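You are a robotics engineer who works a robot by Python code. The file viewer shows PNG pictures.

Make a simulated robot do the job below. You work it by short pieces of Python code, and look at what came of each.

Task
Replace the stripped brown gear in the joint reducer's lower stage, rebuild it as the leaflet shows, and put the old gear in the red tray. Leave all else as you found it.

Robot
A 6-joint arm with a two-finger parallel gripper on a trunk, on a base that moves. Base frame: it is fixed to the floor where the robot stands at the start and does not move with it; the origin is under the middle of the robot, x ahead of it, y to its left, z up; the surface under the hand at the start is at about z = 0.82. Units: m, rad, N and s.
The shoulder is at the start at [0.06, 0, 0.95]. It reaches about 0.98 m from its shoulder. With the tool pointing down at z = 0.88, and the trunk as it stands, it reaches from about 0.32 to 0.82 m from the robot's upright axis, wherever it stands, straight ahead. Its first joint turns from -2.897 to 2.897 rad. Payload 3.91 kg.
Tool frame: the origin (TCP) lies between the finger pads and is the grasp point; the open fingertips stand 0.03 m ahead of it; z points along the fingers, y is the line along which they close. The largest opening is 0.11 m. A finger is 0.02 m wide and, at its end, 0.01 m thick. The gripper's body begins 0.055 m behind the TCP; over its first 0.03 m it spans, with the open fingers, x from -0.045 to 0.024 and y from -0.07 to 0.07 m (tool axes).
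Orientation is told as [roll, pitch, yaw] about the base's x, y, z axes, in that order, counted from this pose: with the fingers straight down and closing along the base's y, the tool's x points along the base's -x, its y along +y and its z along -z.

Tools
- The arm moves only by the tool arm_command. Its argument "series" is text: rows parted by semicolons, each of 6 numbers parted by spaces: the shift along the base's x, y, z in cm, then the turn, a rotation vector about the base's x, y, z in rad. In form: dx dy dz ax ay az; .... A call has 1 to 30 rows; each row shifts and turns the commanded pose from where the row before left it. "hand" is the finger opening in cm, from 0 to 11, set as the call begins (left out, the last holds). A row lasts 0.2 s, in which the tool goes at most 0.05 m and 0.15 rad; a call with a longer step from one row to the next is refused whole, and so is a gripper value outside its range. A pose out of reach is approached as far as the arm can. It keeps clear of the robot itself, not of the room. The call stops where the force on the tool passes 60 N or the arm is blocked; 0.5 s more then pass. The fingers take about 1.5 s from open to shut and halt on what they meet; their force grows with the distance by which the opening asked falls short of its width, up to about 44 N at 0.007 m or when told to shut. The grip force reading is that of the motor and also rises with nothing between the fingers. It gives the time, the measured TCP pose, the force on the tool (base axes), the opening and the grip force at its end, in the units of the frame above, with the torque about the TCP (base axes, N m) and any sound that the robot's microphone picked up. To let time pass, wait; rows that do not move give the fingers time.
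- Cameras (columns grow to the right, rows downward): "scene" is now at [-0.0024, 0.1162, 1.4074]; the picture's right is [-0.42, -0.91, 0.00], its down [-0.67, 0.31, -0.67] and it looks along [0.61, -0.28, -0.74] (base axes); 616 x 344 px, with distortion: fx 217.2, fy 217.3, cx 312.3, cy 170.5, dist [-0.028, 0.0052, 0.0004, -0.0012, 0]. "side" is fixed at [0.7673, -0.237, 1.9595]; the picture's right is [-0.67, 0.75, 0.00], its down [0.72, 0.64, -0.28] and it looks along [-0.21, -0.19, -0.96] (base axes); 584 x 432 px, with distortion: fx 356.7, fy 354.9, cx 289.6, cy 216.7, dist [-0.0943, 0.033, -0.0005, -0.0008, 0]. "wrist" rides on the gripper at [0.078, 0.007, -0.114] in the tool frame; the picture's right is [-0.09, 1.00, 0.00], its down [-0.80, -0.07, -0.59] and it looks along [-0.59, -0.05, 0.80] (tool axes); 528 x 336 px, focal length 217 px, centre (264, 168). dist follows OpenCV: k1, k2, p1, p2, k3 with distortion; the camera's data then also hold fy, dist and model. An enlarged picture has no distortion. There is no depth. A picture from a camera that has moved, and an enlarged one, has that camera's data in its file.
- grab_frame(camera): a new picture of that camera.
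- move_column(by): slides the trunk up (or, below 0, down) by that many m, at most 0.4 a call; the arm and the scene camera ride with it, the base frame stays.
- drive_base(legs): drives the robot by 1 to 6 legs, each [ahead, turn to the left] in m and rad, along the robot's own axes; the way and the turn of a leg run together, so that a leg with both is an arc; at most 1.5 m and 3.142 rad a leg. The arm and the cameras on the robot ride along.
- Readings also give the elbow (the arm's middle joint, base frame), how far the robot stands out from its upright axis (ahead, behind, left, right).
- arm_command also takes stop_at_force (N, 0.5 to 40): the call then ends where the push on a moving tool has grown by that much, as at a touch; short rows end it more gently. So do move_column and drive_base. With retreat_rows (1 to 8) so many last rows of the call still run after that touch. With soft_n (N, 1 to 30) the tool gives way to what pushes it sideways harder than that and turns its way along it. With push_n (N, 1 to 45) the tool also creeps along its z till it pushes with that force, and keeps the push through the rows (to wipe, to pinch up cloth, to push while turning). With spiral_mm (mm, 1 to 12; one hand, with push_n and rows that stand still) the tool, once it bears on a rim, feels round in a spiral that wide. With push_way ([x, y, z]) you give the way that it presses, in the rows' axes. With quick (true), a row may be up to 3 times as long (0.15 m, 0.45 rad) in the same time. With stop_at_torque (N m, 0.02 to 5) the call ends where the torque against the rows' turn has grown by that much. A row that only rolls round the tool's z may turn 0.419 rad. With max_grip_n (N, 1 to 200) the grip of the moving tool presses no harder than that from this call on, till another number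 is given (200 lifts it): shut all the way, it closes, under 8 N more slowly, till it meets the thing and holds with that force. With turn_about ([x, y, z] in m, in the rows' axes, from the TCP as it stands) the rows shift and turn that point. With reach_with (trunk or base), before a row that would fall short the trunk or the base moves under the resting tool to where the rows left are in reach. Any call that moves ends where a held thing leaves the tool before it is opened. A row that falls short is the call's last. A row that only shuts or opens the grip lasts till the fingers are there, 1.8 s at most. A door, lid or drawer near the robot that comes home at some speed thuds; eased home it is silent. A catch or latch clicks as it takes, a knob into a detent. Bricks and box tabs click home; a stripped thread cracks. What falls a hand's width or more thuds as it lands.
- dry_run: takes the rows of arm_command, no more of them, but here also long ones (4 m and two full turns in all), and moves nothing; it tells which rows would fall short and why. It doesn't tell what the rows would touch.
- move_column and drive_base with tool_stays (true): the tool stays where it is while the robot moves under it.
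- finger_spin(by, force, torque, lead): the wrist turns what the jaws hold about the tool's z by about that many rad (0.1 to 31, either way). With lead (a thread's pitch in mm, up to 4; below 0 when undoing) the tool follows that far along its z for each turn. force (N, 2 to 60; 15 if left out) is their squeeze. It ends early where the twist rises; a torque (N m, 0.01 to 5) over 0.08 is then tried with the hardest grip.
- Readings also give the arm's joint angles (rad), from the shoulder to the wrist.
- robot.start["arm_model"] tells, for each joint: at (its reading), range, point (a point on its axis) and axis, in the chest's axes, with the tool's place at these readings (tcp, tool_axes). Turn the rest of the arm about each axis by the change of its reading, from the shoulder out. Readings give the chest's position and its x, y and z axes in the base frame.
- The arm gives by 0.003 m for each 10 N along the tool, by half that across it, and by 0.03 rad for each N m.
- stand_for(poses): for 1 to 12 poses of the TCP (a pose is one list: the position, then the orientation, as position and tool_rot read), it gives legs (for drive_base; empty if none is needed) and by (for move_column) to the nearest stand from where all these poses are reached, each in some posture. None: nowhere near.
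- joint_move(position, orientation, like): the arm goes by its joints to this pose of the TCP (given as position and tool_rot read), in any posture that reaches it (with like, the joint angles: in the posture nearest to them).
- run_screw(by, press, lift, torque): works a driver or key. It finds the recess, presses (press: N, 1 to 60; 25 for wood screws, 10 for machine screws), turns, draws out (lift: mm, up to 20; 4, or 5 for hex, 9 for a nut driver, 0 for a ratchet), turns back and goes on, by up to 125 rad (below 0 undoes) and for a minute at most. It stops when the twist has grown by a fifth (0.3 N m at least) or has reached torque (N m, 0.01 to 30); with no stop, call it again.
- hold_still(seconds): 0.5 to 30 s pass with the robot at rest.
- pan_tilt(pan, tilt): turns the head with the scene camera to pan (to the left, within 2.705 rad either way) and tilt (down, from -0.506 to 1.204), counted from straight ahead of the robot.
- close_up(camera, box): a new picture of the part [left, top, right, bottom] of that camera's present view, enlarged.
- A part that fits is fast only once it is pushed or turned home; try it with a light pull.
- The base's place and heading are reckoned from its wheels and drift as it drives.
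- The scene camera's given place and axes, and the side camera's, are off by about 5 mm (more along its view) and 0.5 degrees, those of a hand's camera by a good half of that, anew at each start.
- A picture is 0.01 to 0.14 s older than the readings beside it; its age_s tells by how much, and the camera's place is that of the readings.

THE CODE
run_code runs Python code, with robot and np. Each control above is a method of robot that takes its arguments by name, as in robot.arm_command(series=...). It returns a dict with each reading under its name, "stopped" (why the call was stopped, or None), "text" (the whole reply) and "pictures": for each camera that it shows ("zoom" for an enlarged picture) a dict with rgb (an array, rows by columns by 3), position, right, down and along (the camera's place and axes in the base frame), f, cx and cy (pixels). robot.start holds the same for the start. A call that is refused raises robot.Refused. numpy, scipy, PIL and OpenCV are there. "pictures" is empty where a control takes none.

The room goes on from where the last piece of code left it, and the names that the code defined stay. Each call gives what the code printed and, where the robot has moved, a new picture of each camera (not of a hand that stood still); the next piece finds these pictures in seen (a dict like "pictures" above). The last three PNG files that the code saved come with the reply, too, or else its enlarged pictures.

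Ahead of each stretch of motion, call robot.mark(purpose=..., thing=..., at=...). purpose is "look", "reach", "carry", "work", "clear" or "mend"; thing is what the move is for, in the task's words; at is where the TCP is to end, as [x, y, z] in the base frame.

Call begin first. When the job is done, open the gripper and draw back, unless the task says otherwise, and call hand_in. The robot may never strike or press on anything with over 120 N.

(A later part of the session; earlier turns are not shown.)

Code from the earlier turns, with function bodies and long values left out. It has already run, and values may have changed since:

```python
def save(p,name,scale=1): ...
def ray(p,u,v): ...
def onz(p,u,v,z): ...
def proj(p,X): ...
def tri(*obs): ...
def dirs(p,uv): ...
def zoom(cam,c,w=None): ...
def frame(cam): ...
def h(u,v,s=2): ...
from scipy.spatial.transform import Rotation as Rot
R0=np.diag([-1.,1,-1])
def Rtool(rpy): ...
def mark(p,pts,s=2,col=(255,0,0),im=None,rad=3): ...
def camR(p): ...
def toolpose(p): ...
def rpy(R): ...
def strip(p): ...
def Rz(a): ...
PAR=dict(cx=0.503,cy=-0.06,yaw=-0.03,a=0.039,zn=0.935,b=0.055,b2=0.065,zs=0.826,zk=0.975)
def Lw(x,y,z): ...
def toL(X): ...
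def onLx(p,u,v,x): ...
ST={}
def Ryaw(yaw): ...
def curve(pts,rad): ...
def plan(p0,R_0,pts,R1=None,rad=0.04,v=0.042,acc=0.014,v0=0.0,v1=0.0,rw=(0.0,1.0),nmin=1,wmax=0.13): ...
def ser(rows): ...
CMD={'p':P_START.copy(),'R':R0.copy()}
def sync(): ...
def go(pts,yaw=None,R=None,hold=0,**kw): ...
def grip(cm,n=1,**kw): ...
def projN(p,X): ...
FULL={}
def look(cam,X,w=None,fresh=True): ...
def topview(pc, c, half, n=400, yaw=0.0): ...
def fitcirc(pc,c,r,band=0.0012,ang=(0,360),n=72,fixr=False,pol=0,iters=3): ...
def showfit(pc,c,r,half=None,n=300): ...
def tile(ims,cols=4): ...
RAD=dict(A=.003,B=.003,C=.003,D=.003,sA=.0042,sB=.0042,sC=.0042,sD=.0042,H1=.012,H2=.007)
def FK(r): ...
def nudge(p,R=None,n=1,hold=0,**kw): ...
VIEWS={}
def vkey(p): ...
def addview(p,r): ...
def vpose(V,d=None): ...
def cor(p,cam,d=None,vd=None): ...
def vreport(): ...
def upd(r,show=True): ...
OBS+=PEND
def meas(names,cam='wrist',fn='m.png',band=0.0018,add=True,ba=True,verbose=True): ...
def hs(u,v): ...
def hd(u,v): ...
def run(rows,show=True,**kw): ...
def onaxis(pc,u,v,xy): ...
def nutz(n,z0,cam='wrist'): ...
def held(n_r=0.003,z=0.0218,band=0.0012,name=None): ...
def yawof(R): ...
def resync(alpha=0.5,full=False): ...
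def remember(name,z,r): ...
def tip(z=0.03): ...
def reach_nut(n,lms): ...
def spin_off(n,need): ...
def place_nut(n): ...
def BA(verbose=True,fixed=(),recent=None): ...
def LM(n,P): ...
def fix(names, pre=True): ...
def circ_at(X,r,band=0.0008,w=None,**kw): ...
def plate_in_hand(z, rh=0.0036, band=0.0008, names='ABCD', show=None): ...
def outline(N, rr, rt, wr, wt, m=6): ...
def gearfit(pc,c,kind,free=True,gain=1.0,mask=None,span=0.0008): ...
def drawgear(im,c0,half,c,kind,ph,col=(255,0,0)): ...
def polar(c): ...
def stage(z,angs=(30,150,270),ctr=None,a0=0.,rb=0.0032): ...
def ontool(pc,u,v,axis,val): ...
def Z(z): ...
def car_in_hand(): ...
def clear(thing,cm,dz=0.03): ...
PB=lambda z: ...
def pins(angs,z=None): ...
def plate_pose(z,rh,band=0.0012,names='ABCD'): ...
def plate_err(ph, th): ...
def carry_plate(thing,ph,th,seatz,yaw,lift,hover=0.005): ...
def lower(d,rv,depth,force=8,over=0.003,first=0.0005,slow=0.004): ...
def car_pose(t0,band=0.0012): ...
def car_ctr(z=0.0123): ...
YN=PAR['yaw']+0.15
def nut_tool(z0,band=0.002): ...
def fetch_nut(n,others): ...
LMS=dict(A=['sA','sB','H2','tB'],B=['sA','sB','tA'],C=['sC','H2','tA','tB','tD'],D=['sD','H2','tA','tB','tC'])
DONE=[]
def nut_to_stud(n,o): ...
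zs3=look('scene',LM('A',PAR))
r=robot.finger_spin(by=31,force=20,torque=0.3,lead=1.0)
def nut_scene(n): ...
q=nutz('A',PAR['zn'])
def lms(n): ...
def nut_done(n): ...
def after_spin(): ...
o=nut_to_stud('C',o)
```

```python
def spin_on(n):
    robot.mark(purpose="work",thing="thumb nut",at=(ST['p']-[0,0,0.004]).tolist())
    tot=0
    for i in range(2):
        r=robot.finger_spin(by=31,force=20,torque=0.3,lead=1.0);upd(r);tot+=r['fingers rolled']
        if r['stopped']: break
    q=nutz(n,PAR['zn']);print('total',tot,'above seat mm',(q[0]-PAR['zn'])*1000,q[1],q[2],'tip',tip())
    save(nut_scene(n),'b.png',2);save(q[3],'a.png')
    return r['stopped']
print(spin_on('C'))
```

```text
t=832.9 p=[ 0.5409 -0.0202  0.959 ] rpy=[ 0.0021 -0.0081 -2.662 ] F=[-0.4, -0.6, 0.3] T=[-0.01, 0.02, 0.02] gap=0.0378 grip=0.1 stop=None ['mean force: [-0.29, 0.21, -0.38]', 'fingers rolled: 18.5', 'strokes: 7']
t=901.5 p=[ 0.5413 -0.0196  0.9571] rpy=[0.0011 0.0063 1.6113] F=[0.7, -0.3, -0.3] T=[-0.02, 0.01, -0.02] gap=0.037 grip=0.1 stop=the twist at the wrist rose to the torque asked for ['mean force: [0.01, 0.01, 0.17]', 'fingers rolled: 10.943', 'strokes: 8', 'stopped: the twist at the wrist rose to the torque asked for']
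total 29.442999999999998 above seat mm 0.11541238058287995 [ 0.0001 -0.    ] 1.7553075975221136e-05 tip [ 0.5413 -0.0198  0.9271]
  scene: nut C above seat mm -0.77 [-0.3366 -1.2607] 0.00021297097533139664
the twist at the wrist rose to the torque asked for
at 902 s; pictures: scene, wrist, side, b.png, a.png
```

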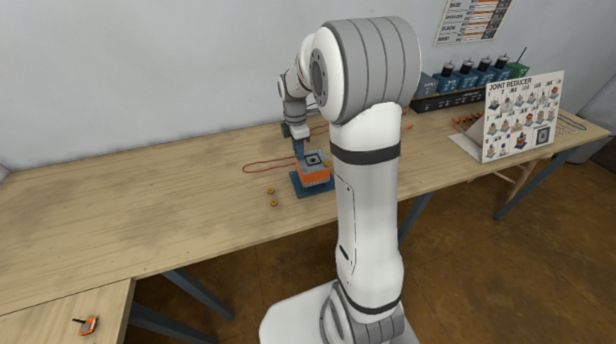

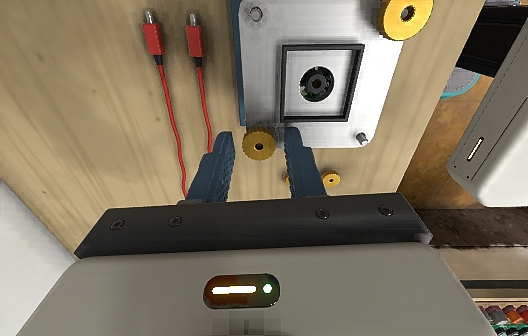

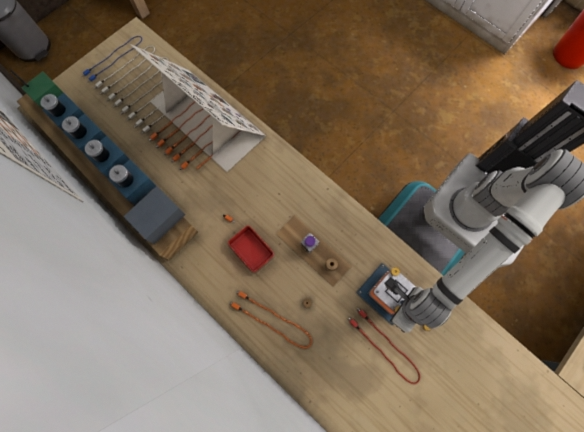

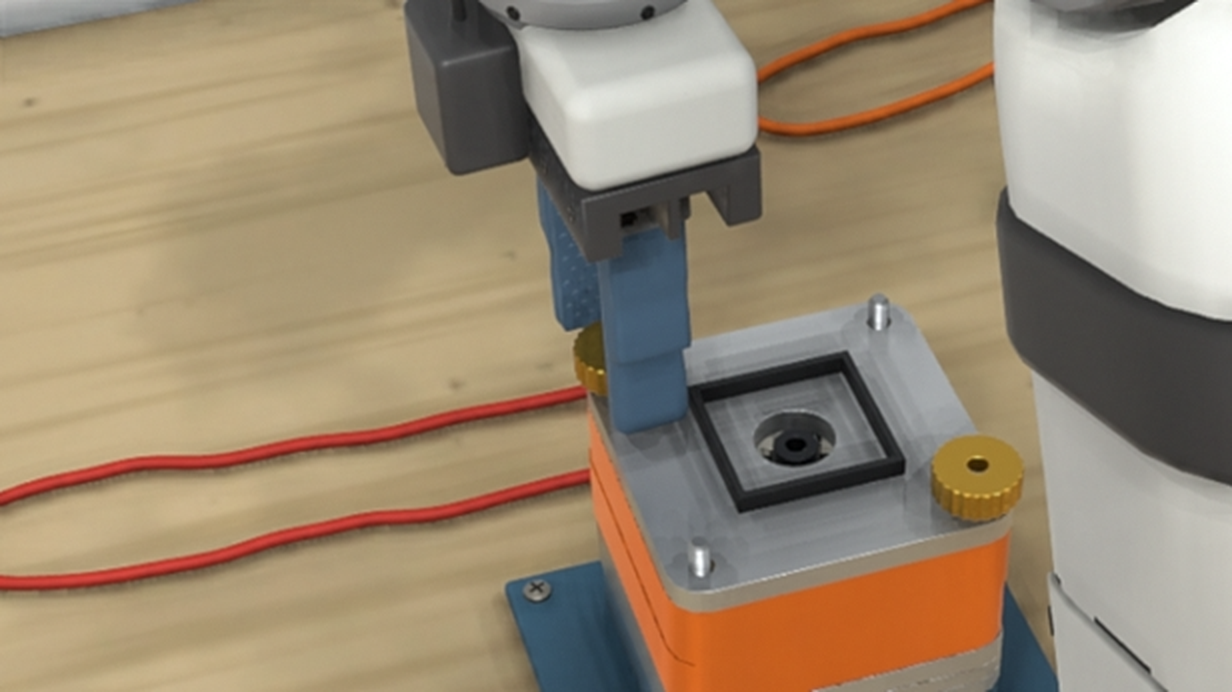

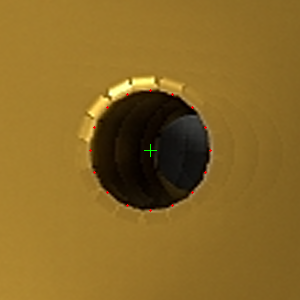

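```python
meas(['tB','tD'],band=0.0009,fn=None)
meas(['nB','nC'],fn=None)
for n in 'AC':
    q=nutz(n,PAR['zn']);print(n,'above seat mm',(q[0]-PAR['zn'])*1000,q[1]*1000,q[2])
c,r_,e,pc=circ_at(Lw(0,0,Z(0.9205)),0.0115,0.0012);print('lid hole',toL(c)*1000,r_,e)
c,r_,e,pc=circ_at(Lw(0,0,Z(0.9183)),0.003,0.0012);print('black sun bore',toL(c)*1000,r_,e)
zz=look('wrist',LM('C',PAR),110);save(zz,'a.png',2)
```

```text
tB [ 0.15 -0.05] r2.02 e0.05 | tD [0.12 0.01] r1.97 e0.01
nB [ 0.23 -0.11] r2.96 e0.04 | nC(BAD) [ 0.29 -1.27] r4.39 e0.26
A above seat mm 0.17545474520053173 [-0.0017 -0.0287] 2.008003296956112e-05
C above seat mm 0.16617296959997585 [-0.0089  0.0007] 1.8096027278592143e-05
lid hole [ -0.1729  -0.3866 921.1786] 0.011603552097521782 4.892593855332101e-05
black sun bore [ -0.6258  -0.4931 918.9786] 0.003111327399475898 4.516402883521535e-05
at 902 s; pictures: a.png
```

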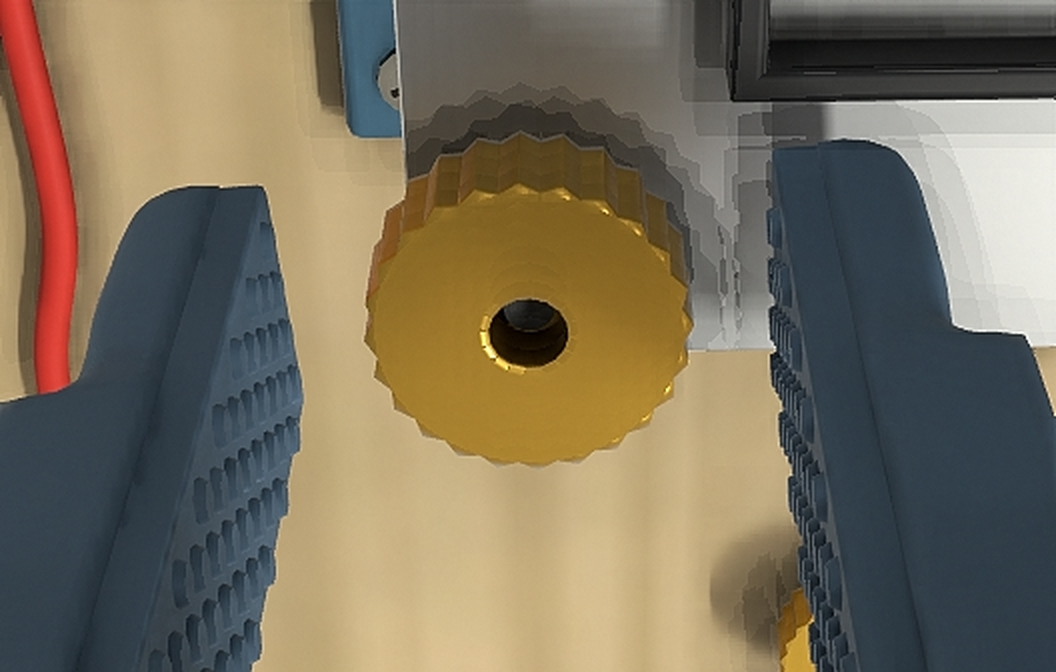

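```python
LIDOBS=[]
def lid_obs():
    FULL['wrist']=frame('wrist')
    c,r_,e,pc=circ_at(Lw(-0.0001,-0.0004,Z(0.9205)),0.0115,0.0008);print('lid hole',toL(c)*1000,r_,e)
    c2,r2,e2,_=circ_at(Lw(-0.0005,-0.0005,Z(0.9183)),0.00636,0.0007);print('sun hub',toL(c2)*1000,r2,e2)
    LIDOBS.append((pc,proj(pc,c),proj(_,c2),_))
lid_obs()
nut_done('C');PAR['A@2z']=PAR['C@2z']=PAR['zn']+0.00017
def clear_nut():
    after_spin();robot.mark(purpose="clear",thing="thumb nut",at=(ST['p']+[0,0,0.025]).tolist())
clear_nut()
o=fetch_nut('B',['nC'])
def nut_to_stud(n,o):
    Rg=Ryaw(YN);X=LM('t'+n,PAR);off=Rg@(o+[0,0,0.013])
    hov=X+[0,-0.0006,0.0035]-off
    robot.mark(purpose="carry",thing="thumb nut",at=(hov-[0,0,0.0085]).tolist())
    resync(0.4);p0=CMD['p'].copy()
    go([[p0[0],p0[1],0.992],[hov[0],hov[1],0.992],hov],rad=[0.05,0.018],yaw=YN)
    for i in range(2):
        fix(lms(n));o,pc,c=nut_tool(o[2],0.0008)
        bot=ST['p']+ST['R']@(o+[0,0,0.013]);d=LM('t'+n,PAR)-bot;print('  need',np.round(d*1000,2),rpy(ST['R']))
        if np.linalg.norm(d[:2])<0.0009 or i==1: break
        run([[d[0]*85,d[1]*85,min(0,d[2]+0.0015)*60,0,0,0]])
    r=lower(d*0.7,np.zeros(3),bot[2]-(Z(0.9205)+0.004),force=4,over=0.002,first=0.0003,slow=0.004)
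    fix(lms(n));o,pc,c=nut_tool(o[2],0.0008)
    print('  nut above seat mm',(c[2]-PAR['zn'])*1000,'off axis',(c-LM(n,PAR))[:2]*1000)
    zs3=look('scene',LM(n,PAR));save(zs3,'b.png',2)
    return o
o=nut_to_stud('B',o)
```

```text
lid hole [ -0.173   -0.387  921.1786] 0.011612023567679444 4.729081286437061e-05
sun hub [ -0.5942  -0.4575 918.9786] 0.006324852272777052 6.564076194905642e-05
tB [-0.02 -0.  ] r2.02 e0.05 | tD [0. 0.] r1.97 e0.02
t=905.0 p=[0.4457 0.0997 0.857 ] rpy=[0.0008 0.0026 0.1236] F=[0.1, -0.7, -0.1] T=[0.0, 0.0, 0.01] gap=0.0397 grip=0.2 stop=None []
   err mm [-0.452  -0.6335  0.3347] rot mrad [0.4252 2.7102 1.0497]
nC [ 0.11 -0.29] r3.00 e0.02 | sB [-0.21 -0.28] r4.16 e0.06 | sC(BAD) [-0.12  0.51] r3.60 e0.26
  nut in tool [-0.45  0.51 24.71] 3.0 0.028
t=907.2 p=[0.4466 0.1005 0.8568] rpy=[0.0013 0.0024 0.1229] F=[0.5, 0.7, 1.1] T=[-0.03, 0.01, 0.0] gap=0.0239 grip=16.8 stop=None ['mean force: [-0.01, 0.4, 0.75]']
   err mm [ 0.1137 -0.2843  0.3119] rot mrad [0.9655 2.4947 0.4189]
nC [ 0.59 -0.44] r3.00 e0.02 | sB [ 0.35 -0.54] r4.18 e0.05 | sC(BAD) [-0.51 -0.75] r4.34 e0.30
  nut in tool [ 0.16  0.09 24.39] 3.0 0.02
t=909.4 p=[ 0.4635 -0.0184  0.9705] rpy=[-0.0002  0.0033  0.1237] F=[-0.4, -0.3, -0.5] T=[-0.03, -0.01, 0.0] gap=0.0239 grip=16.7 stop=None []
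   err mm [ 0.2852 -0.6605 -0.6587] rot mrad [-0.5585  3.2288  1.1903]
sA [-0.52  0.09] r4.14 e0.04 | sB [-0.45 -0.44] r4.13 e0.05 | A@2 [-0.84  0.27] r2.96 e0.02
  nut in tool [ 0.14  0.1  24.39] 2.99 0.017
  need [-0.5   1.04 -3.3 ] [-0.0002  0.0032  0.1238]
t=909.9 p=[ 0.4635 -0.0184  0.9706] rpy=[0.0001 0.0026 0.1235] F=[-0.4, -0.5, -0.6] T=[0.01, 0.0, 0.0] gap=0.0239 grip=16.6 stop=None []
   err mm [ 0.7607 -1.4714  0.5331] rot mrad [-0.2724  2.6198  0.9678]
sA [ 0.04 -0.3 ] r4.15 e0.05 | sB [ 0.08 -0.47] r4.15 e0.05 | A@2 [ 0.14 -0.47] r2.99 e0.03
  nut in tool [ 0.14  0.1  24.39] 2.99 0.017
  need [-0.19  0.8  -2.98] [0.0001 0.0027 0.1235]
t=911.7 p=[ 0.4622 -0.017   0.9661] rpy=[-0.0021 -0.0021  0.1239] F=[1.0, -0.4, -0.7] T=[-0.05, -0.05, -0.01] gap=0.0239 grip=16.5 stop=stopped in row 6: the force on the tool changed by as much as was asked; the commanded pose now lies on the row's line, as far along as the tool got ["stopped in row 6: the force on the tool changed by as much as was asked; the commanded pose now lies on the row's line, as far along as the tool got"]
   err mm [-0.4259 -0.6215  0.    ] rot mrad [-1.8378 -2.3337  1.3534]
sA [ 0.37 -0.33] r4.17 e0.04 | sB [ 0.36 -0.26] r4.15 e0.03 | A@2 [ 0.64 -0.46] r2.99 e0.03
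  nut in tool [-0.01  0.09 24.39] 3.01 0.018
  nut above seat mm 7.466870681117399 off axis [-1.0804  0.4256]
at 912 s; pictures: scene, wrist, side, a.png, b.png
```

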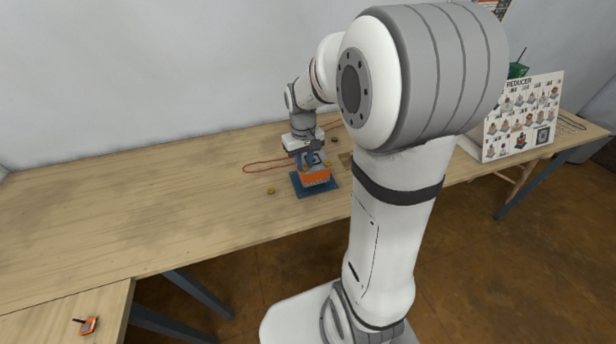

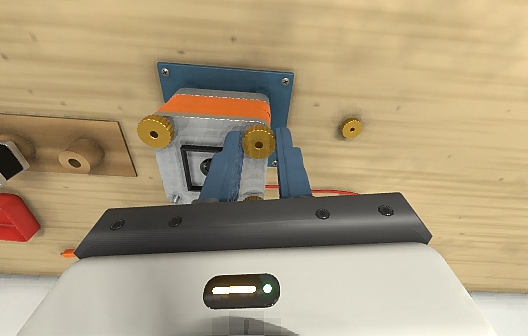

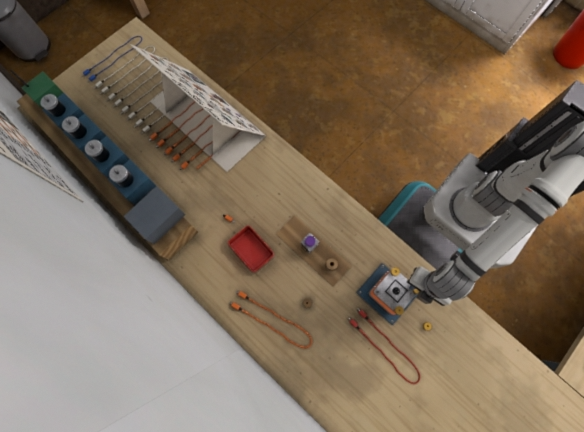

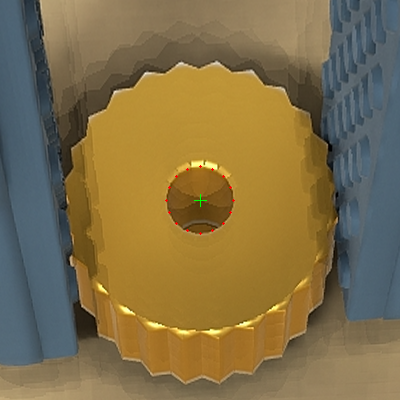

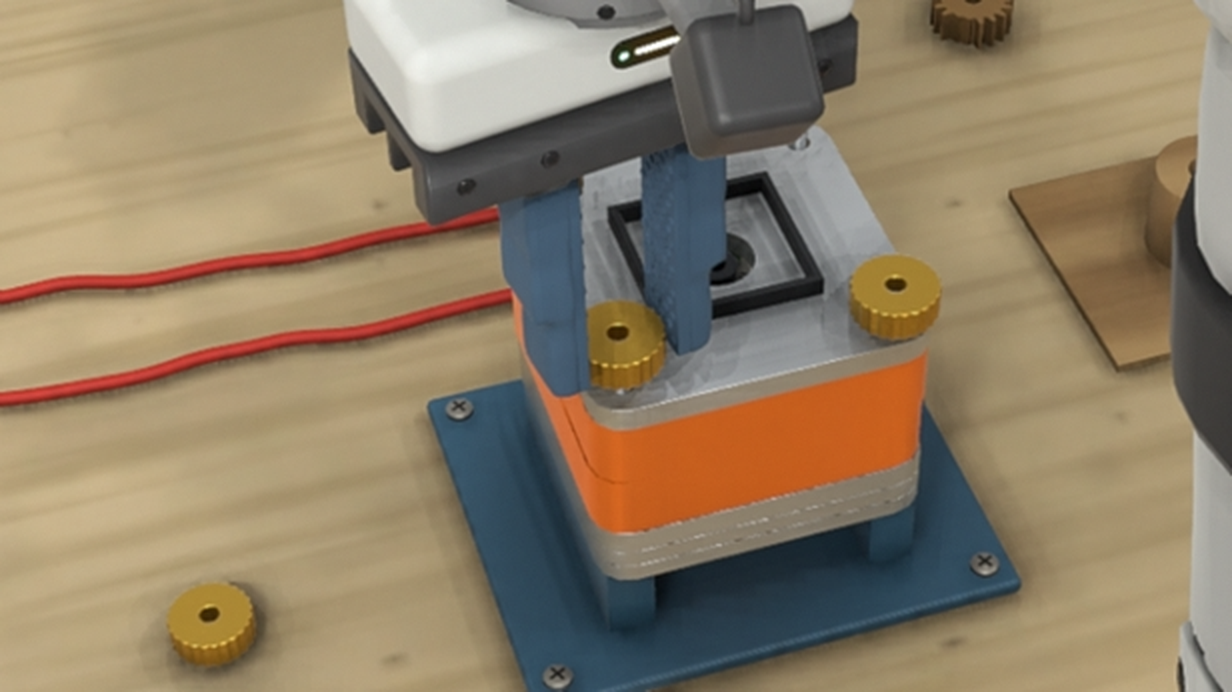

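```python
def reseat(n,o):
    bot=ST['p']+ST['R']@(o+[0,0,0.013]);d=LM('t'+n,PAR)-bot;print(d*1000)
    r=lower(d*0.8,np.zeros(3),bot[2]-(Z(0.9205)+0.004),force=4,over=0.002,first=0.0,slow=0.002)
    fix(lms(n));o,pc,c=nut_tool(o[2],0.0008)
    print('  nut above seat mm',(c[2]-PAR['zn'])*1000,'off axis',(c-LM(n,PAR))[:2]*1000)
    return o,c[2]-PAR['zn']
o,hh=reseat('B',o)
zs3=look('scene',LM('B',PAR));save(zs3,'b.png',2)
```

```text
[ 1.0487 -0.4042  1.8089]
t=913.1 p=[ 0.463  -0.0166  0.9628] rpy=[-0.0026 -0.0013  0.1241] F=[0.1, -0.1, 0.6] T=[0.0, 0.01, 0.01] gap=0.0239 grip=16.5 stop=stopped in row 4: the force on the tool changed by as much as was asked; the commanded pose now lies on the row's line, as far along as the tool got ["stopped in row 4: the force on the tool changed by as much as was asked; the commanded pose now lies on the row's line, as far along as the tool got"]
   err mm [-0.4274  0.0787  0.    ] rot mrad [-2.4387 -1.6599  1.5842]
sA [0.2  0.37] r4.17 e0.05 | sB [0.18 0.56] r4.16 e0.04 | A@2 [0.38 0.31] r2.99 e0.03
  nut in tool [-0.06  0.05 24.39] 2.99 0.017
  nut above seat mm 4.144529102996453 off axis [-0.0549  0.0904]
at 913 s; pictures: scene, wrist, side, b.png
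```

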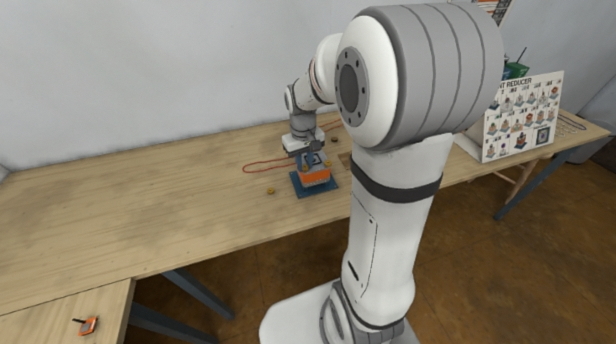

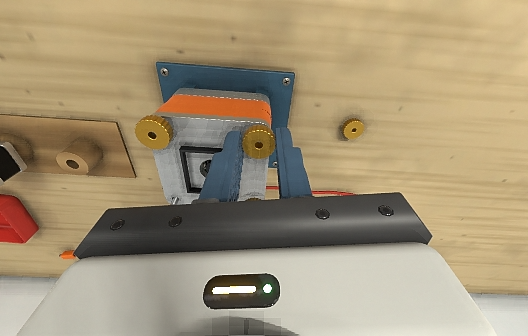

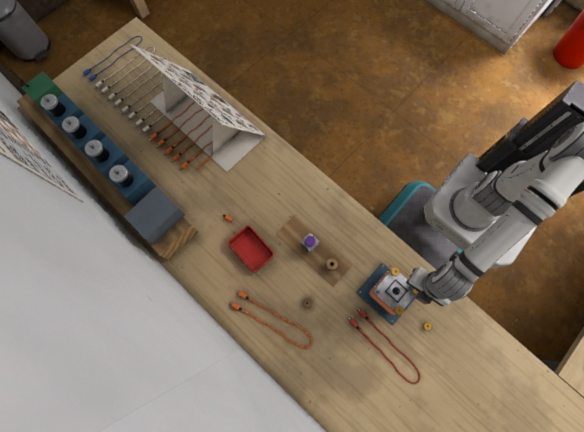

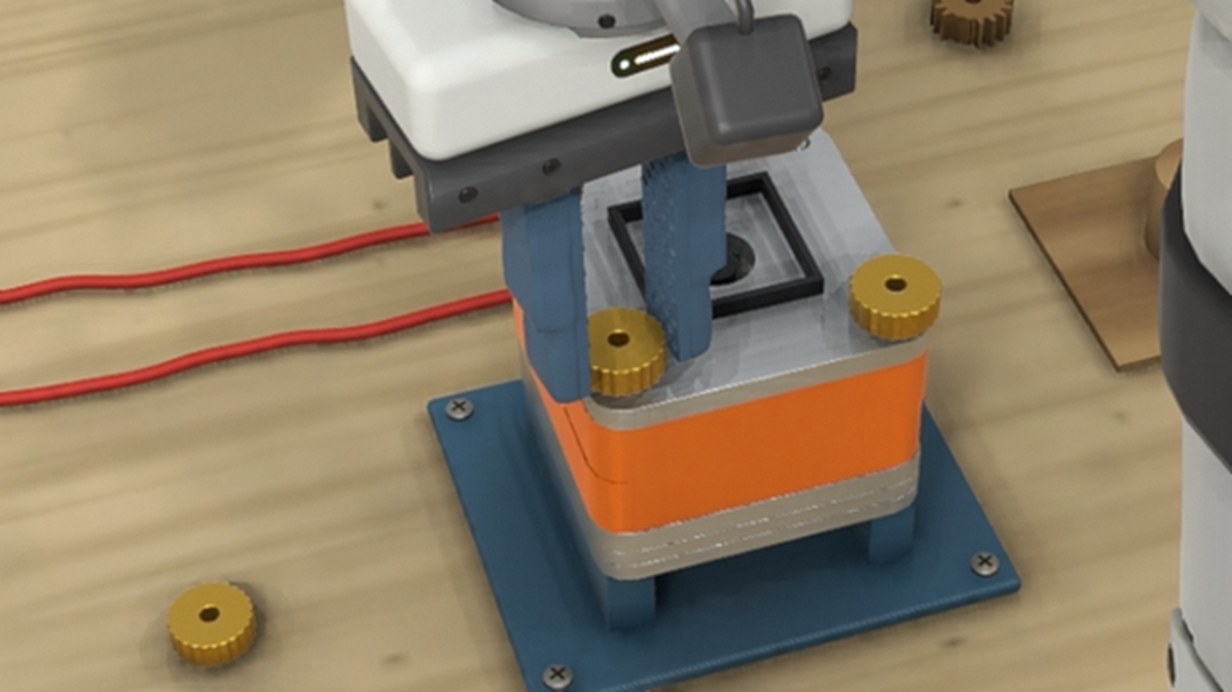

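```python
print(spin_on('B'))
fix(['sA','sB','sC','A@2','C@2','nC','tD'])
for n in 'B':
    q=nutz(n,PAR['zn']);print(n,'above seat mm',(q[0]-PAR['zn'])*1000,q[1]*1000,q[2])
lid_obs();print(PAR['A@2z']-PAR['zn'],PAR['C@2z']-PAR['zn'])
```

```text
t=971.9 p=[ 0.464  -0.0171  0.959 ] rpy=[ 0.0022 -0.0064 -2.6792] F=[-0.2, 0.3, 0.0] T=[-0.02, -0.01, -0.04] gap=0.0379 grip=0.0 stop=None ['mean force: [-0.1, -0.06, 0.09]', 'fingers rolled: 18.5', 'strokes: 7']
t=1041.0 p=[ 0.4592 -0.0054  0.9598] rpy=[-0.1157  0.0645 -1.9718] F=[1.0, 12.7, 2.1] T=[0.32, -0.06, 0.63] gap=0.1045 grip=0.0 stop=the force on the tool passed its limit at 63 N (the readings are from after the stop); the commanded pose is now the measured one ['stops so far: 1, the hardest at 63 N', 'stopped: the force on the tool passed its limit at 63 N (the readings are from after the stop); the commanded pose is now the measured one', 'fingers rolled: 8.378', 'strokes: 4']
total 26.878 above seat mm -1.4673906731860198 [-0.0002  0.0002] 4.645604110974544e-05 tip [ 0.4568 -0.0023  0.9301]
  scene: nut B above seat mm -0.79 [0.2036 0.6626] 0.00020901065440430042
the force on the tool passed its limit at 63 N (the readings are from after the stop); the commanded pose is now the measured one
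sA(BAD) [-0.81 -0.52] r4.02 e0.22 | sB [ 1.15 -0.05] r4.14 e0.05 | sC [ 0.94 -0.94] r4.15 e0.05 | A@2(BAD) [-0.79 -1.17] r3.05 e0.26 | C@2 [0.11 0.22] r3.01 e0.02
tD(BAD) [ 0.37 -0.32] r1.78 e0.20
B above seat mm -1.6428236208072544 [-0.937   0.6199] 4.497031094995358e-05
lid hole [ -0.7321   0.5295 921.144 ] 0.011615595475148921 7.932658093239963e-05
sun hub [ -0.8378   0.2317 918.944 ] 0.006610899731446065 0.0001627090641891098
-2.9920209536737907e-05 -0.0017378621864760913
at 1041 s; hardest force stop 63 N; pictures: scene, wrist, side, b.png, a.png
```

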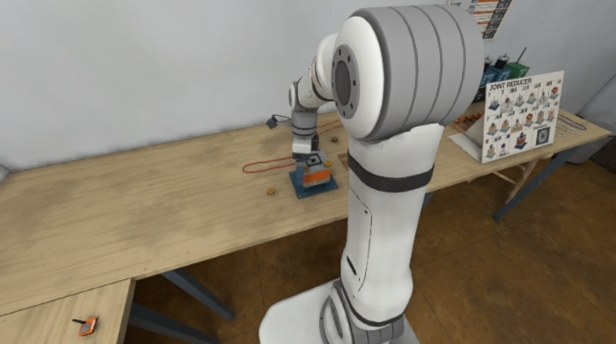

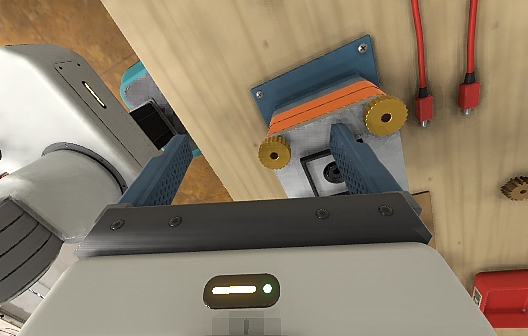

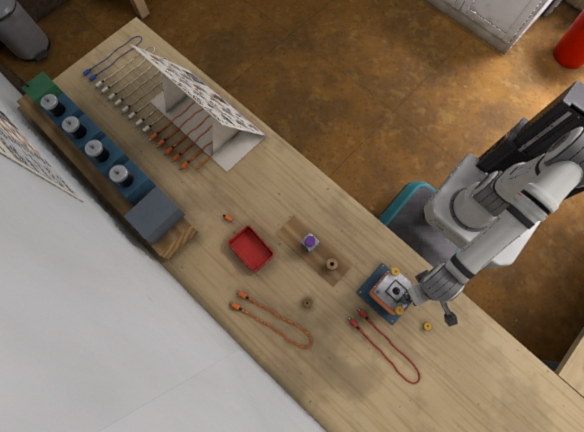

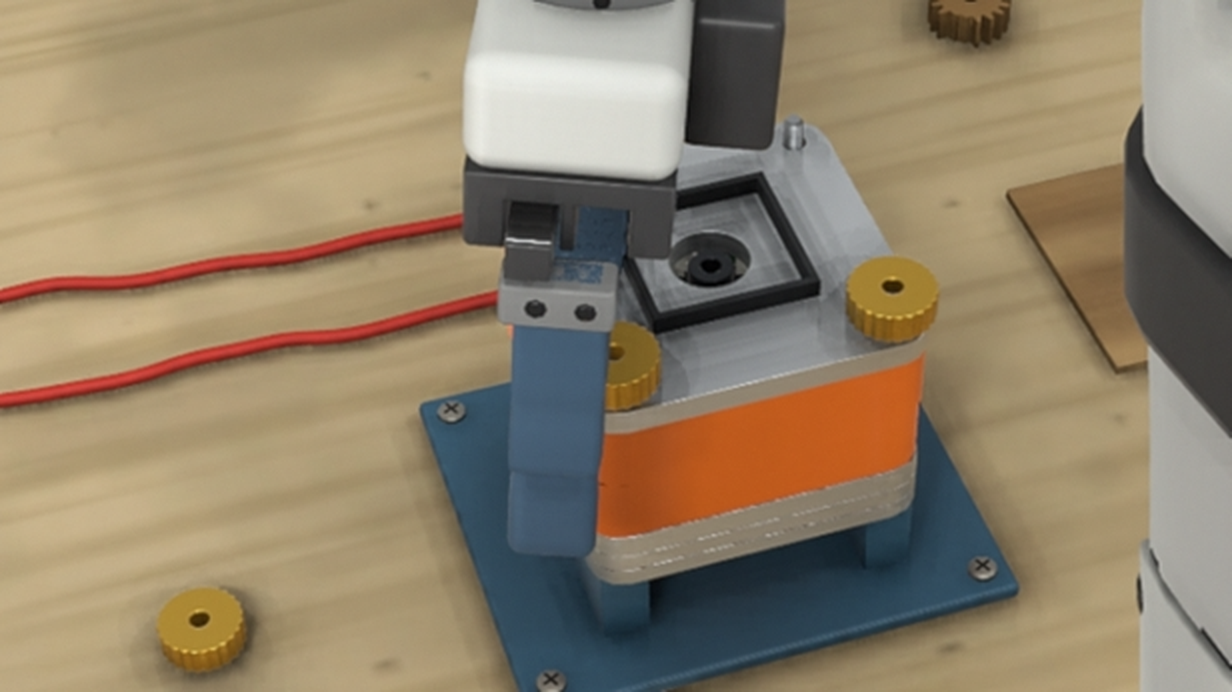

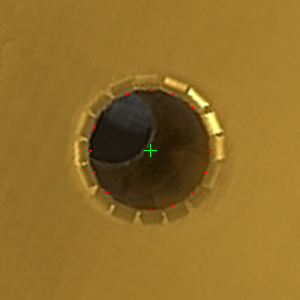

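```python
print(ST['r']['text'])
bk=vkey(ST['w'])
OBS[:]=[o_ for o_ in OBS if not(o_[0]=='wrist' and vkey(o_[1])==bk)];PAR['C@2z']=PAR['A@2z'];VIEWS[bk]['d']=np.zeros(6);BA(False)
for s in (-1,1):
    for x_ in (-0.01,0.01):
        for y_ in (0.0522,0.0622):
            print(s,x_,y_,toL(ST['p']+ST['R']@[x_,s*y_,0.03])*1000)
za=zoom('wrist',(335,150),130);save(za,'a.png',2)
zb_=zoom('side',(400,300));save(zb_,'b.png',2)
```

```text
time_s: 1041.0
position: [0.4593, -0.0049, 0.9602]
tool_rot: [-0.117, 0.065, -1.972]
ft_force: [1.0, 12.7, 2.1]
wrist_torque: [0.32, -0.06, 0.63]
finger_gap: 0.1045
finger_force: 0.0
joint angles: [0.068, 0.134, 0.0, 2.04, 0.115, 1.059, 1.84]
elbow: [0.1524, -0.0034, 1.3432]
trunk travel left (down, up): [-0.375, 0.235]
robot x, y, heading: [-0.0035, -0.0005, -0.001]
stands out: [0.531, 0.26, 0.263, 0.263]
chest position: [-0.0008, 0.002, 0.9503]
chest axes: [[1.0, 0.0001, 0.0002], [-0.0001, 1.0, -0.0016], [-0.0002, 0.0016, 1.0]]
head pan, tilt: [-0.351, 0.801]
stops so far: 1, the hardest at 63 N
stopped: the force on the tool passed its limit at 63 N (the readings are from after the stop); the commanded pose is now the measured one
fingers rolled: 8.378
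strokes: 4
-1 -0.01 0.0522 [-97.7123  62.9279 935.4418]
-1 -0.01 0.0622 [-106.9875   66.4837  936.5942]
-1 0.01 0.0522 [-90.4284  81.5096 936.7311]
-1 0.01 0.0622 [-99.7035  85.0655 937.8835]
1 -0.01 0.0522 [ -0.88    25.8047 923.4111]
1 -0.01 0.0622 [  8.3951  22.2488 922.2588]
1 0.01 0.0522 [  6.404   44.3864 924.7005]
1 0.01 0.0622 [ 15.6791  40.8306 923.5481]
at 1041 s; pictures: a.png, b.png
```

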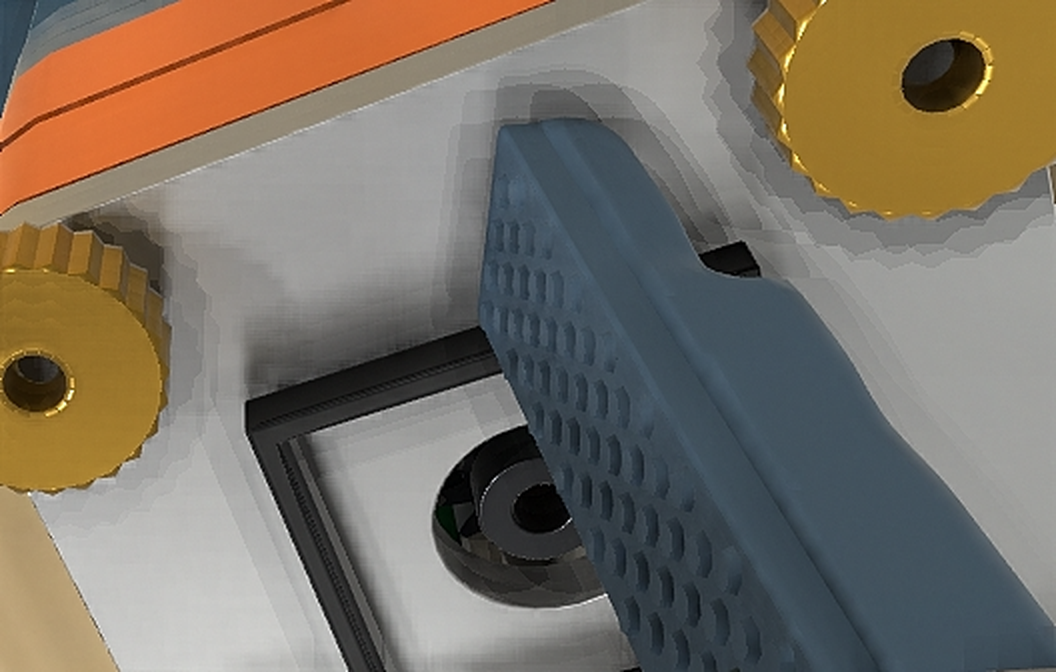

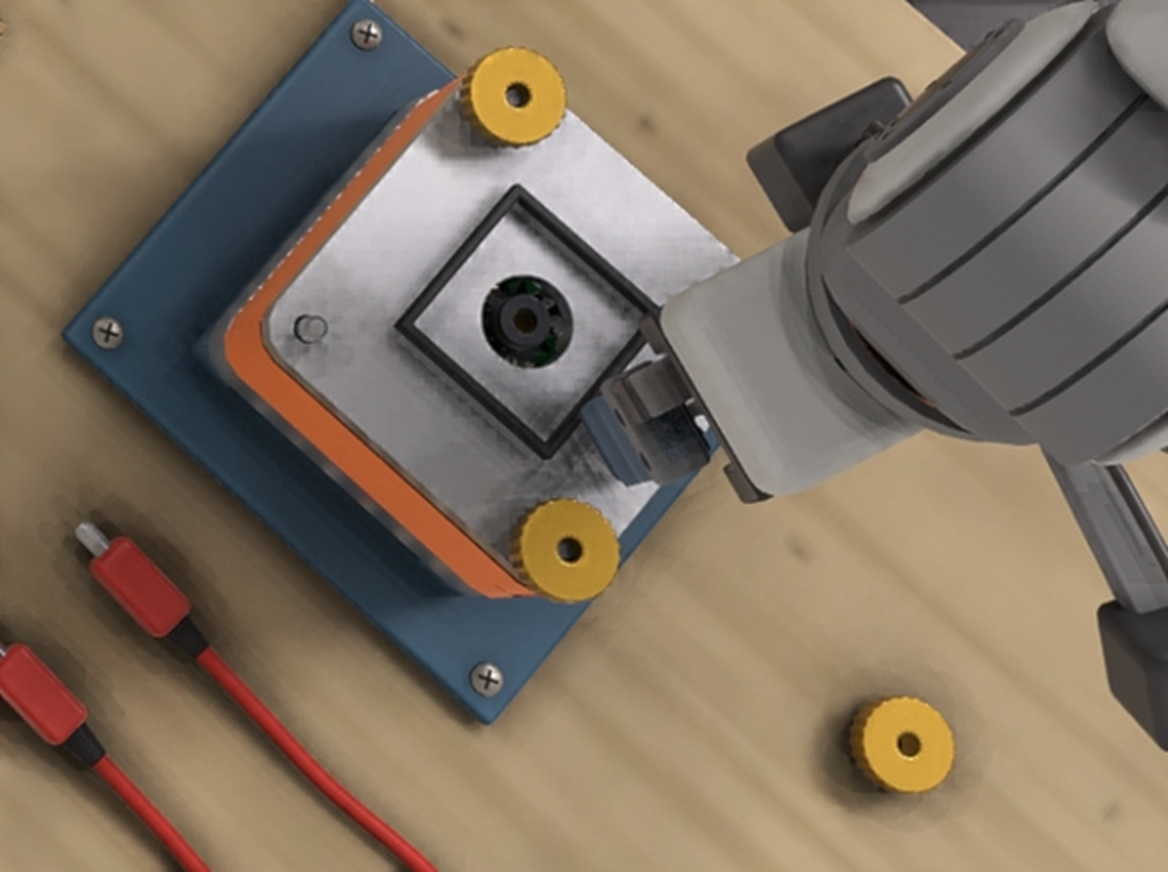

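```python
sync()
robot.mark(purpose="mend",thing="thumb nut",at=(ST['p']+[0,0.003,0.02]).tolist())
rv=Rot.from_matrix(Ryaw(-1.97)@CMD['R'].T).as_rotvec()
rows=[[0.03,0.25,0.1,0,0,0],[0,0.1,0.4,0,0,0],np.r_[0,0,0.6,rv/4],np.r_[0,0,0.5,rv/4],np.r_[0,0,0.3,rv/4],np.r_[0,0,0.1,rv/4]]
r=run(rows);print(r['chest position'],r['robot x, y, heading'])
meas(['sB','sC'],fn=None,band=0.002,add=False)
meas(['sB','sC'],fn=None)
for n in 'BC':
    q=nutz(n,PAR['zn']);print(n,'above seat mm',(q[0]-PAR['zn'])*1000,q[1]*1000,q[2])
zs3=look('scene',Lw(0,0,0.91));save(zs3,'b.png',2)
zz=look('wrist',Lw(0,0.039,0.92),190);save(zz,'a.png',2)
```

```text
t=1042.6 p=[ 0.4596 -0.005   0.98  ] rpy=[ 0.0182 -0.0145 -1.9926] F=[-0.6, 0.2, -0.2] T=[-0.01, 0.0, 0.01] gap=0.1046 grip=0.1 stop=None ['stops so far: 1, the hardest at 63 N']
   err mm [ 0.0622 -3.033   0.2323] rot mrad [-20.5817 -10.9115 -22.4522]
[-0.0003, -0.0003, 0.9506] [-0.0036, -0.0005, -0.001]
sB [-0.22 -0.81] r4.14 e0.05 | sC [-0.4  -0.95] r4.12 e0.06
sB [-0.23 -0.82] r4.14 e0.04 | sC [-0.4  -0.95] r4.13 e0.05
B above seat mm -0.5003576625355333 [ 0.0912 -0.0405] 2.3715472062724955e-05
C above seat mm -0.26185518594645796 [0.1683 0.0788] 1.8736593385275044e-05
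at 1043 s; pictures: scene, wrist, side, b.png, a.png
```

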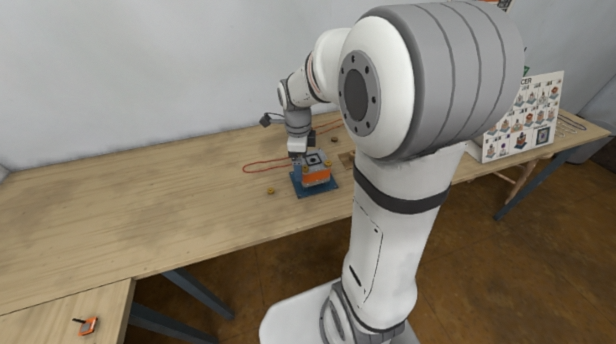

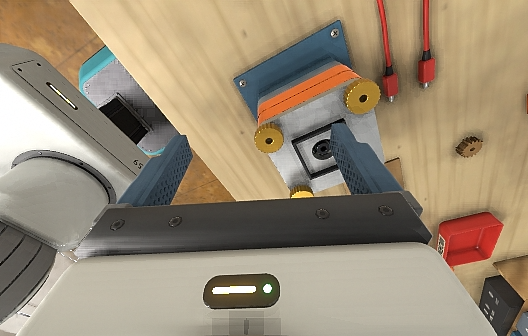

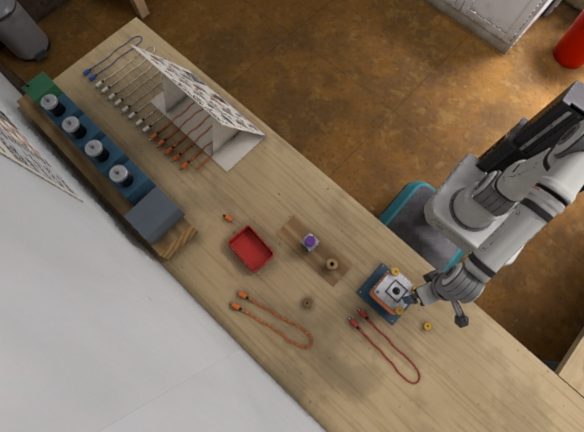

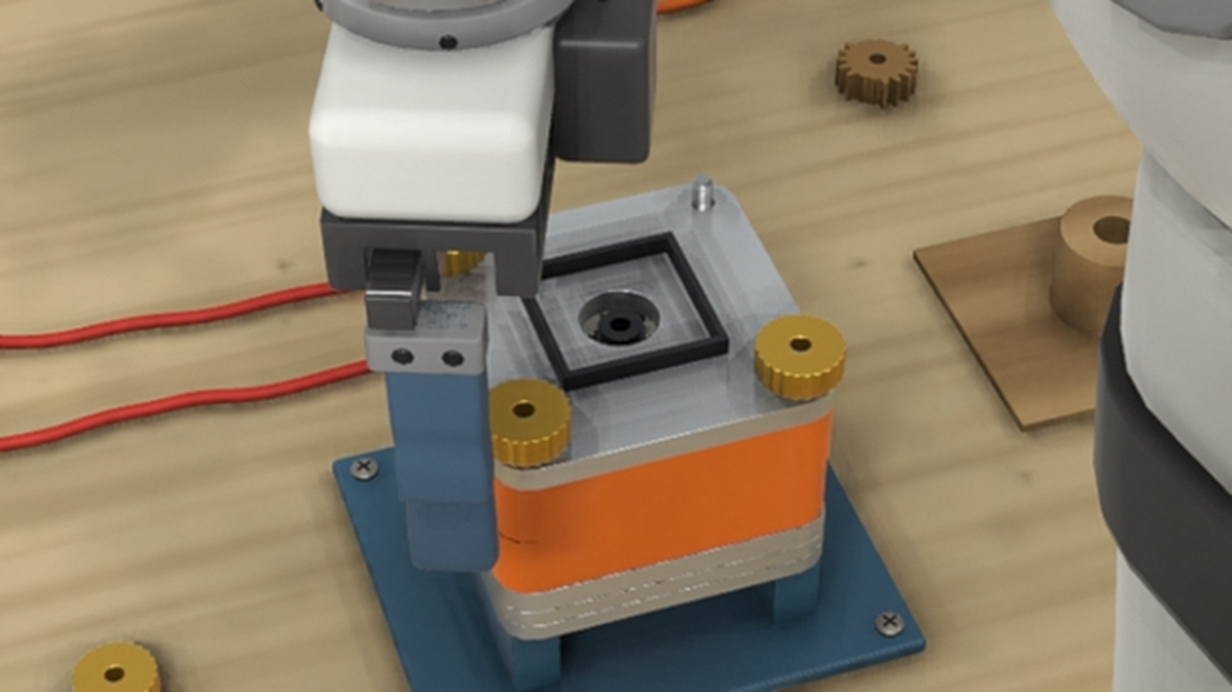

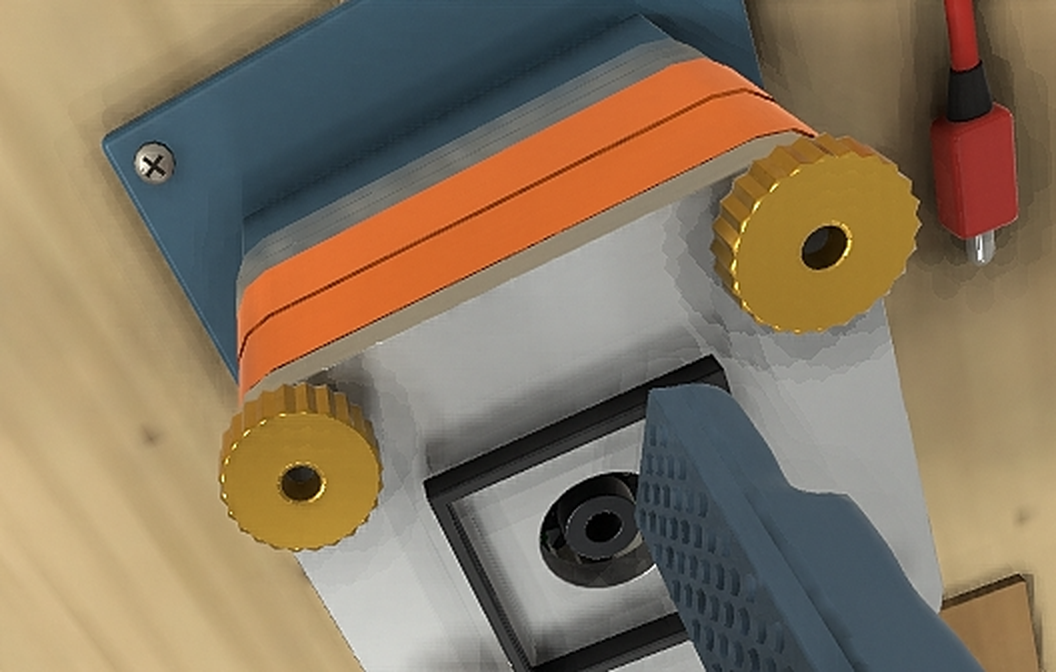

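```python
sync()
tgt=np.r_[LM('B',PAR)[:2],0.9593]
robot.mark(purpose="mend",thing="thumb nut",at=tgt.tolist())
p0=CMD['p'].copy()
rows=plan(p0,CMD['R'],[[tgt[0],tgt[1],0.978]],Ryaw(-1.25),nmin=6)+plan([0,0,0.978],R0,[[0,0,tgt[2]]],None,v=0.008,acc=0.005)
run(rows,hand=3.8)
fix(['sB','sC','C@2'])
need=np.r_[LM('B',PAR)[:2],0.9293+0.003]-tip(0.027);print('need',need*1000,rpy(ST['R']))
def knurl(n):
    FULL['wrist']=frame('wrist');X=LM(n,PAR);c,r_,e,pc=circ_at(X,0.003,0.0012,fixr=True)
    return topview(pc,c,0.015,600,PAR['yaw']),pc,c
k0=knurl('B');save(k0[0],'a.png')
```

```text
t=1045.6 p=[ 0.4613 -0.0188  0.9588] rpy=[-0.0002 -0.0033 -1.248 ] F=[-0.7, -0.1, -0.6] T=[0.02, -0.01, -0.01] gap=0.0482 grip=0.1 stop=None ['stops so far: 1, the hardest at 63 N']
   err mm [-1.6591 -1.6014 -0.459 ] rot mrad [-3.167  -0.885   2.0271]
sB [-0.59 -0.25] r4.15 e0.04 | sC [-0.32 -0.26] r4.17 e0.04 | C@2 [-0.02 -0.63] r2.99 e0.03
need [1.1602 1.4954 0.6484] [-0.0001 -0.0033 -1.2479]
at 1046 s; pictures: scene, wrist, side, a.png
```

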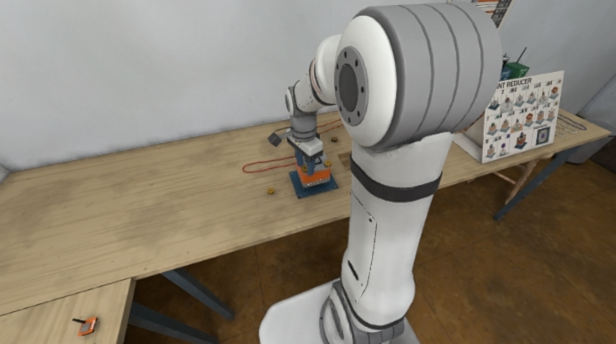

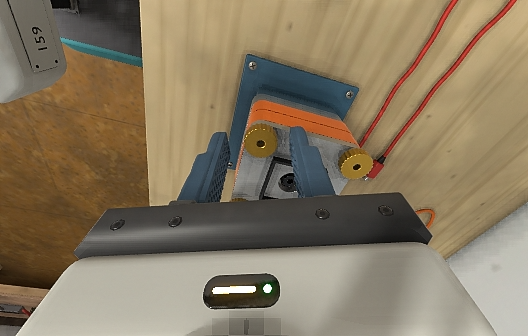

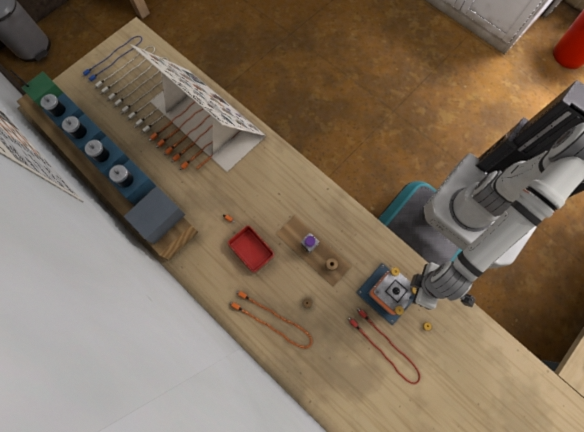

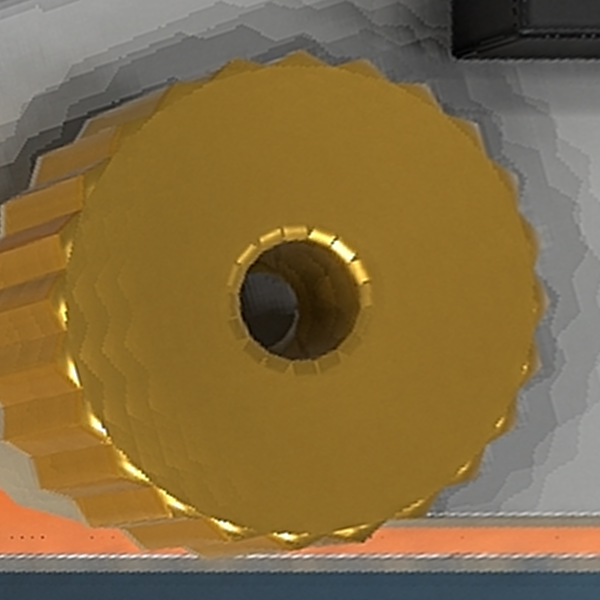

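```python
run([np.r_[need*[85,85,40],0,0,0]],hand=3.2)
fix(['sB','sC','C@2'])
need=np.r_[LM('B',PAR)[:2],0.9293+0.003]-tip(0.027);print('need',need*1000)
q=nutz('B',PAR['zn']);print('above seat mm',(q[0]-PAR['zn'])*1000,q[1]*1000,q[2])
assert np.linalg.norm(need[:2])<0.0012
grip(0,n=3,max_grip_n=28)
robot.mark(purpose="work",thing="thumb nut",at=ST['p'].tolist())
y0=yawof(ST['R'])
r=run([[0,0,0,0,0,-0.02]]*14,stop_at_torque=0.3)
print('turned',yawof(ST['R'])-y0)
fix(['sB','sC','C@2'])
q=nutz('B',PAR['zn']);print('above seat mm',(q[0]-PAR['zn'])*1000,q[1]*1000,q[2])
k1=knurl('B');save(tile([k0[0],k1[0]]),'a.png')
```

```text
t=1046.5 p=[ 0.4629 -0.0178  0.959 ] rpy=[ 0.0001 -0.0021 -1.2473] F=[-0.9, -0.5, 0.6] T=[0.02, -0.01, 0.01] gap=0.0338 grip=0.1 stop=None ['stops so far: 1, the hardest at 63 N']
   err mm [-1.1091 -1.8926 -0.5143] rot mrad [-1.9259 -0.7815  2.7156]
sB [0.54 0.1 ] r4.14 e0.05 | sC [0.5  0.17] r4.17 e0.05 | C@2 [0.33 0.17] r2.97 e0.03
need [0.5184 0.7593 0.1868]
above seat mm 0.46216035581847503 [0.0966 0.0205] 1.9626758929431254e-05
t=1047.9 p=[ 0.4636 -0.0173  0.9589] rpy=[ 0.0015 -0.0023 -1.2466] F=[1.8, 0.9, -0.9] T=[0.0, 0.01, 0.01] gap=0.0235 grip=25.3 stop=None ['mean force: [0.2, 0.17, 0.53]', 'stops so far: 1, the hardest at 63 N']
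   err mm [-0.3522 -1.462  -0.6835] rot mrad [-1.6797 -2.15    3.3696]
t=1051.9 p=[ 0.4629 -0.0173  0.9586] rpy=[-0.0028 -0.0034 -1.5248] F=[-1.2, -2.6, -0.2] T=[-0.05, 0.0, 0.09] gap=0.0231 grip=24.8 stop=None ['stops so far: 1, the hardest at 63 N']
   err mm [-1.0321 -1.4099 -0.9337] rot mrad [-3.4899  2.6282  5.1802]
turned -0.2781829759996606
sB [0.21 0.  ] r4.14 e0.04 | sC [ 0.14 -0.46] r4.16 e0.04 | C@2 [-0.15 -0.22] r2.98 e0.02
above seat mm -0.13100939365939812 [-0.0173  0.0014] 2.4881960429828584e-05
at 1052 s; pictures: scene, wrist, side, a.png
```

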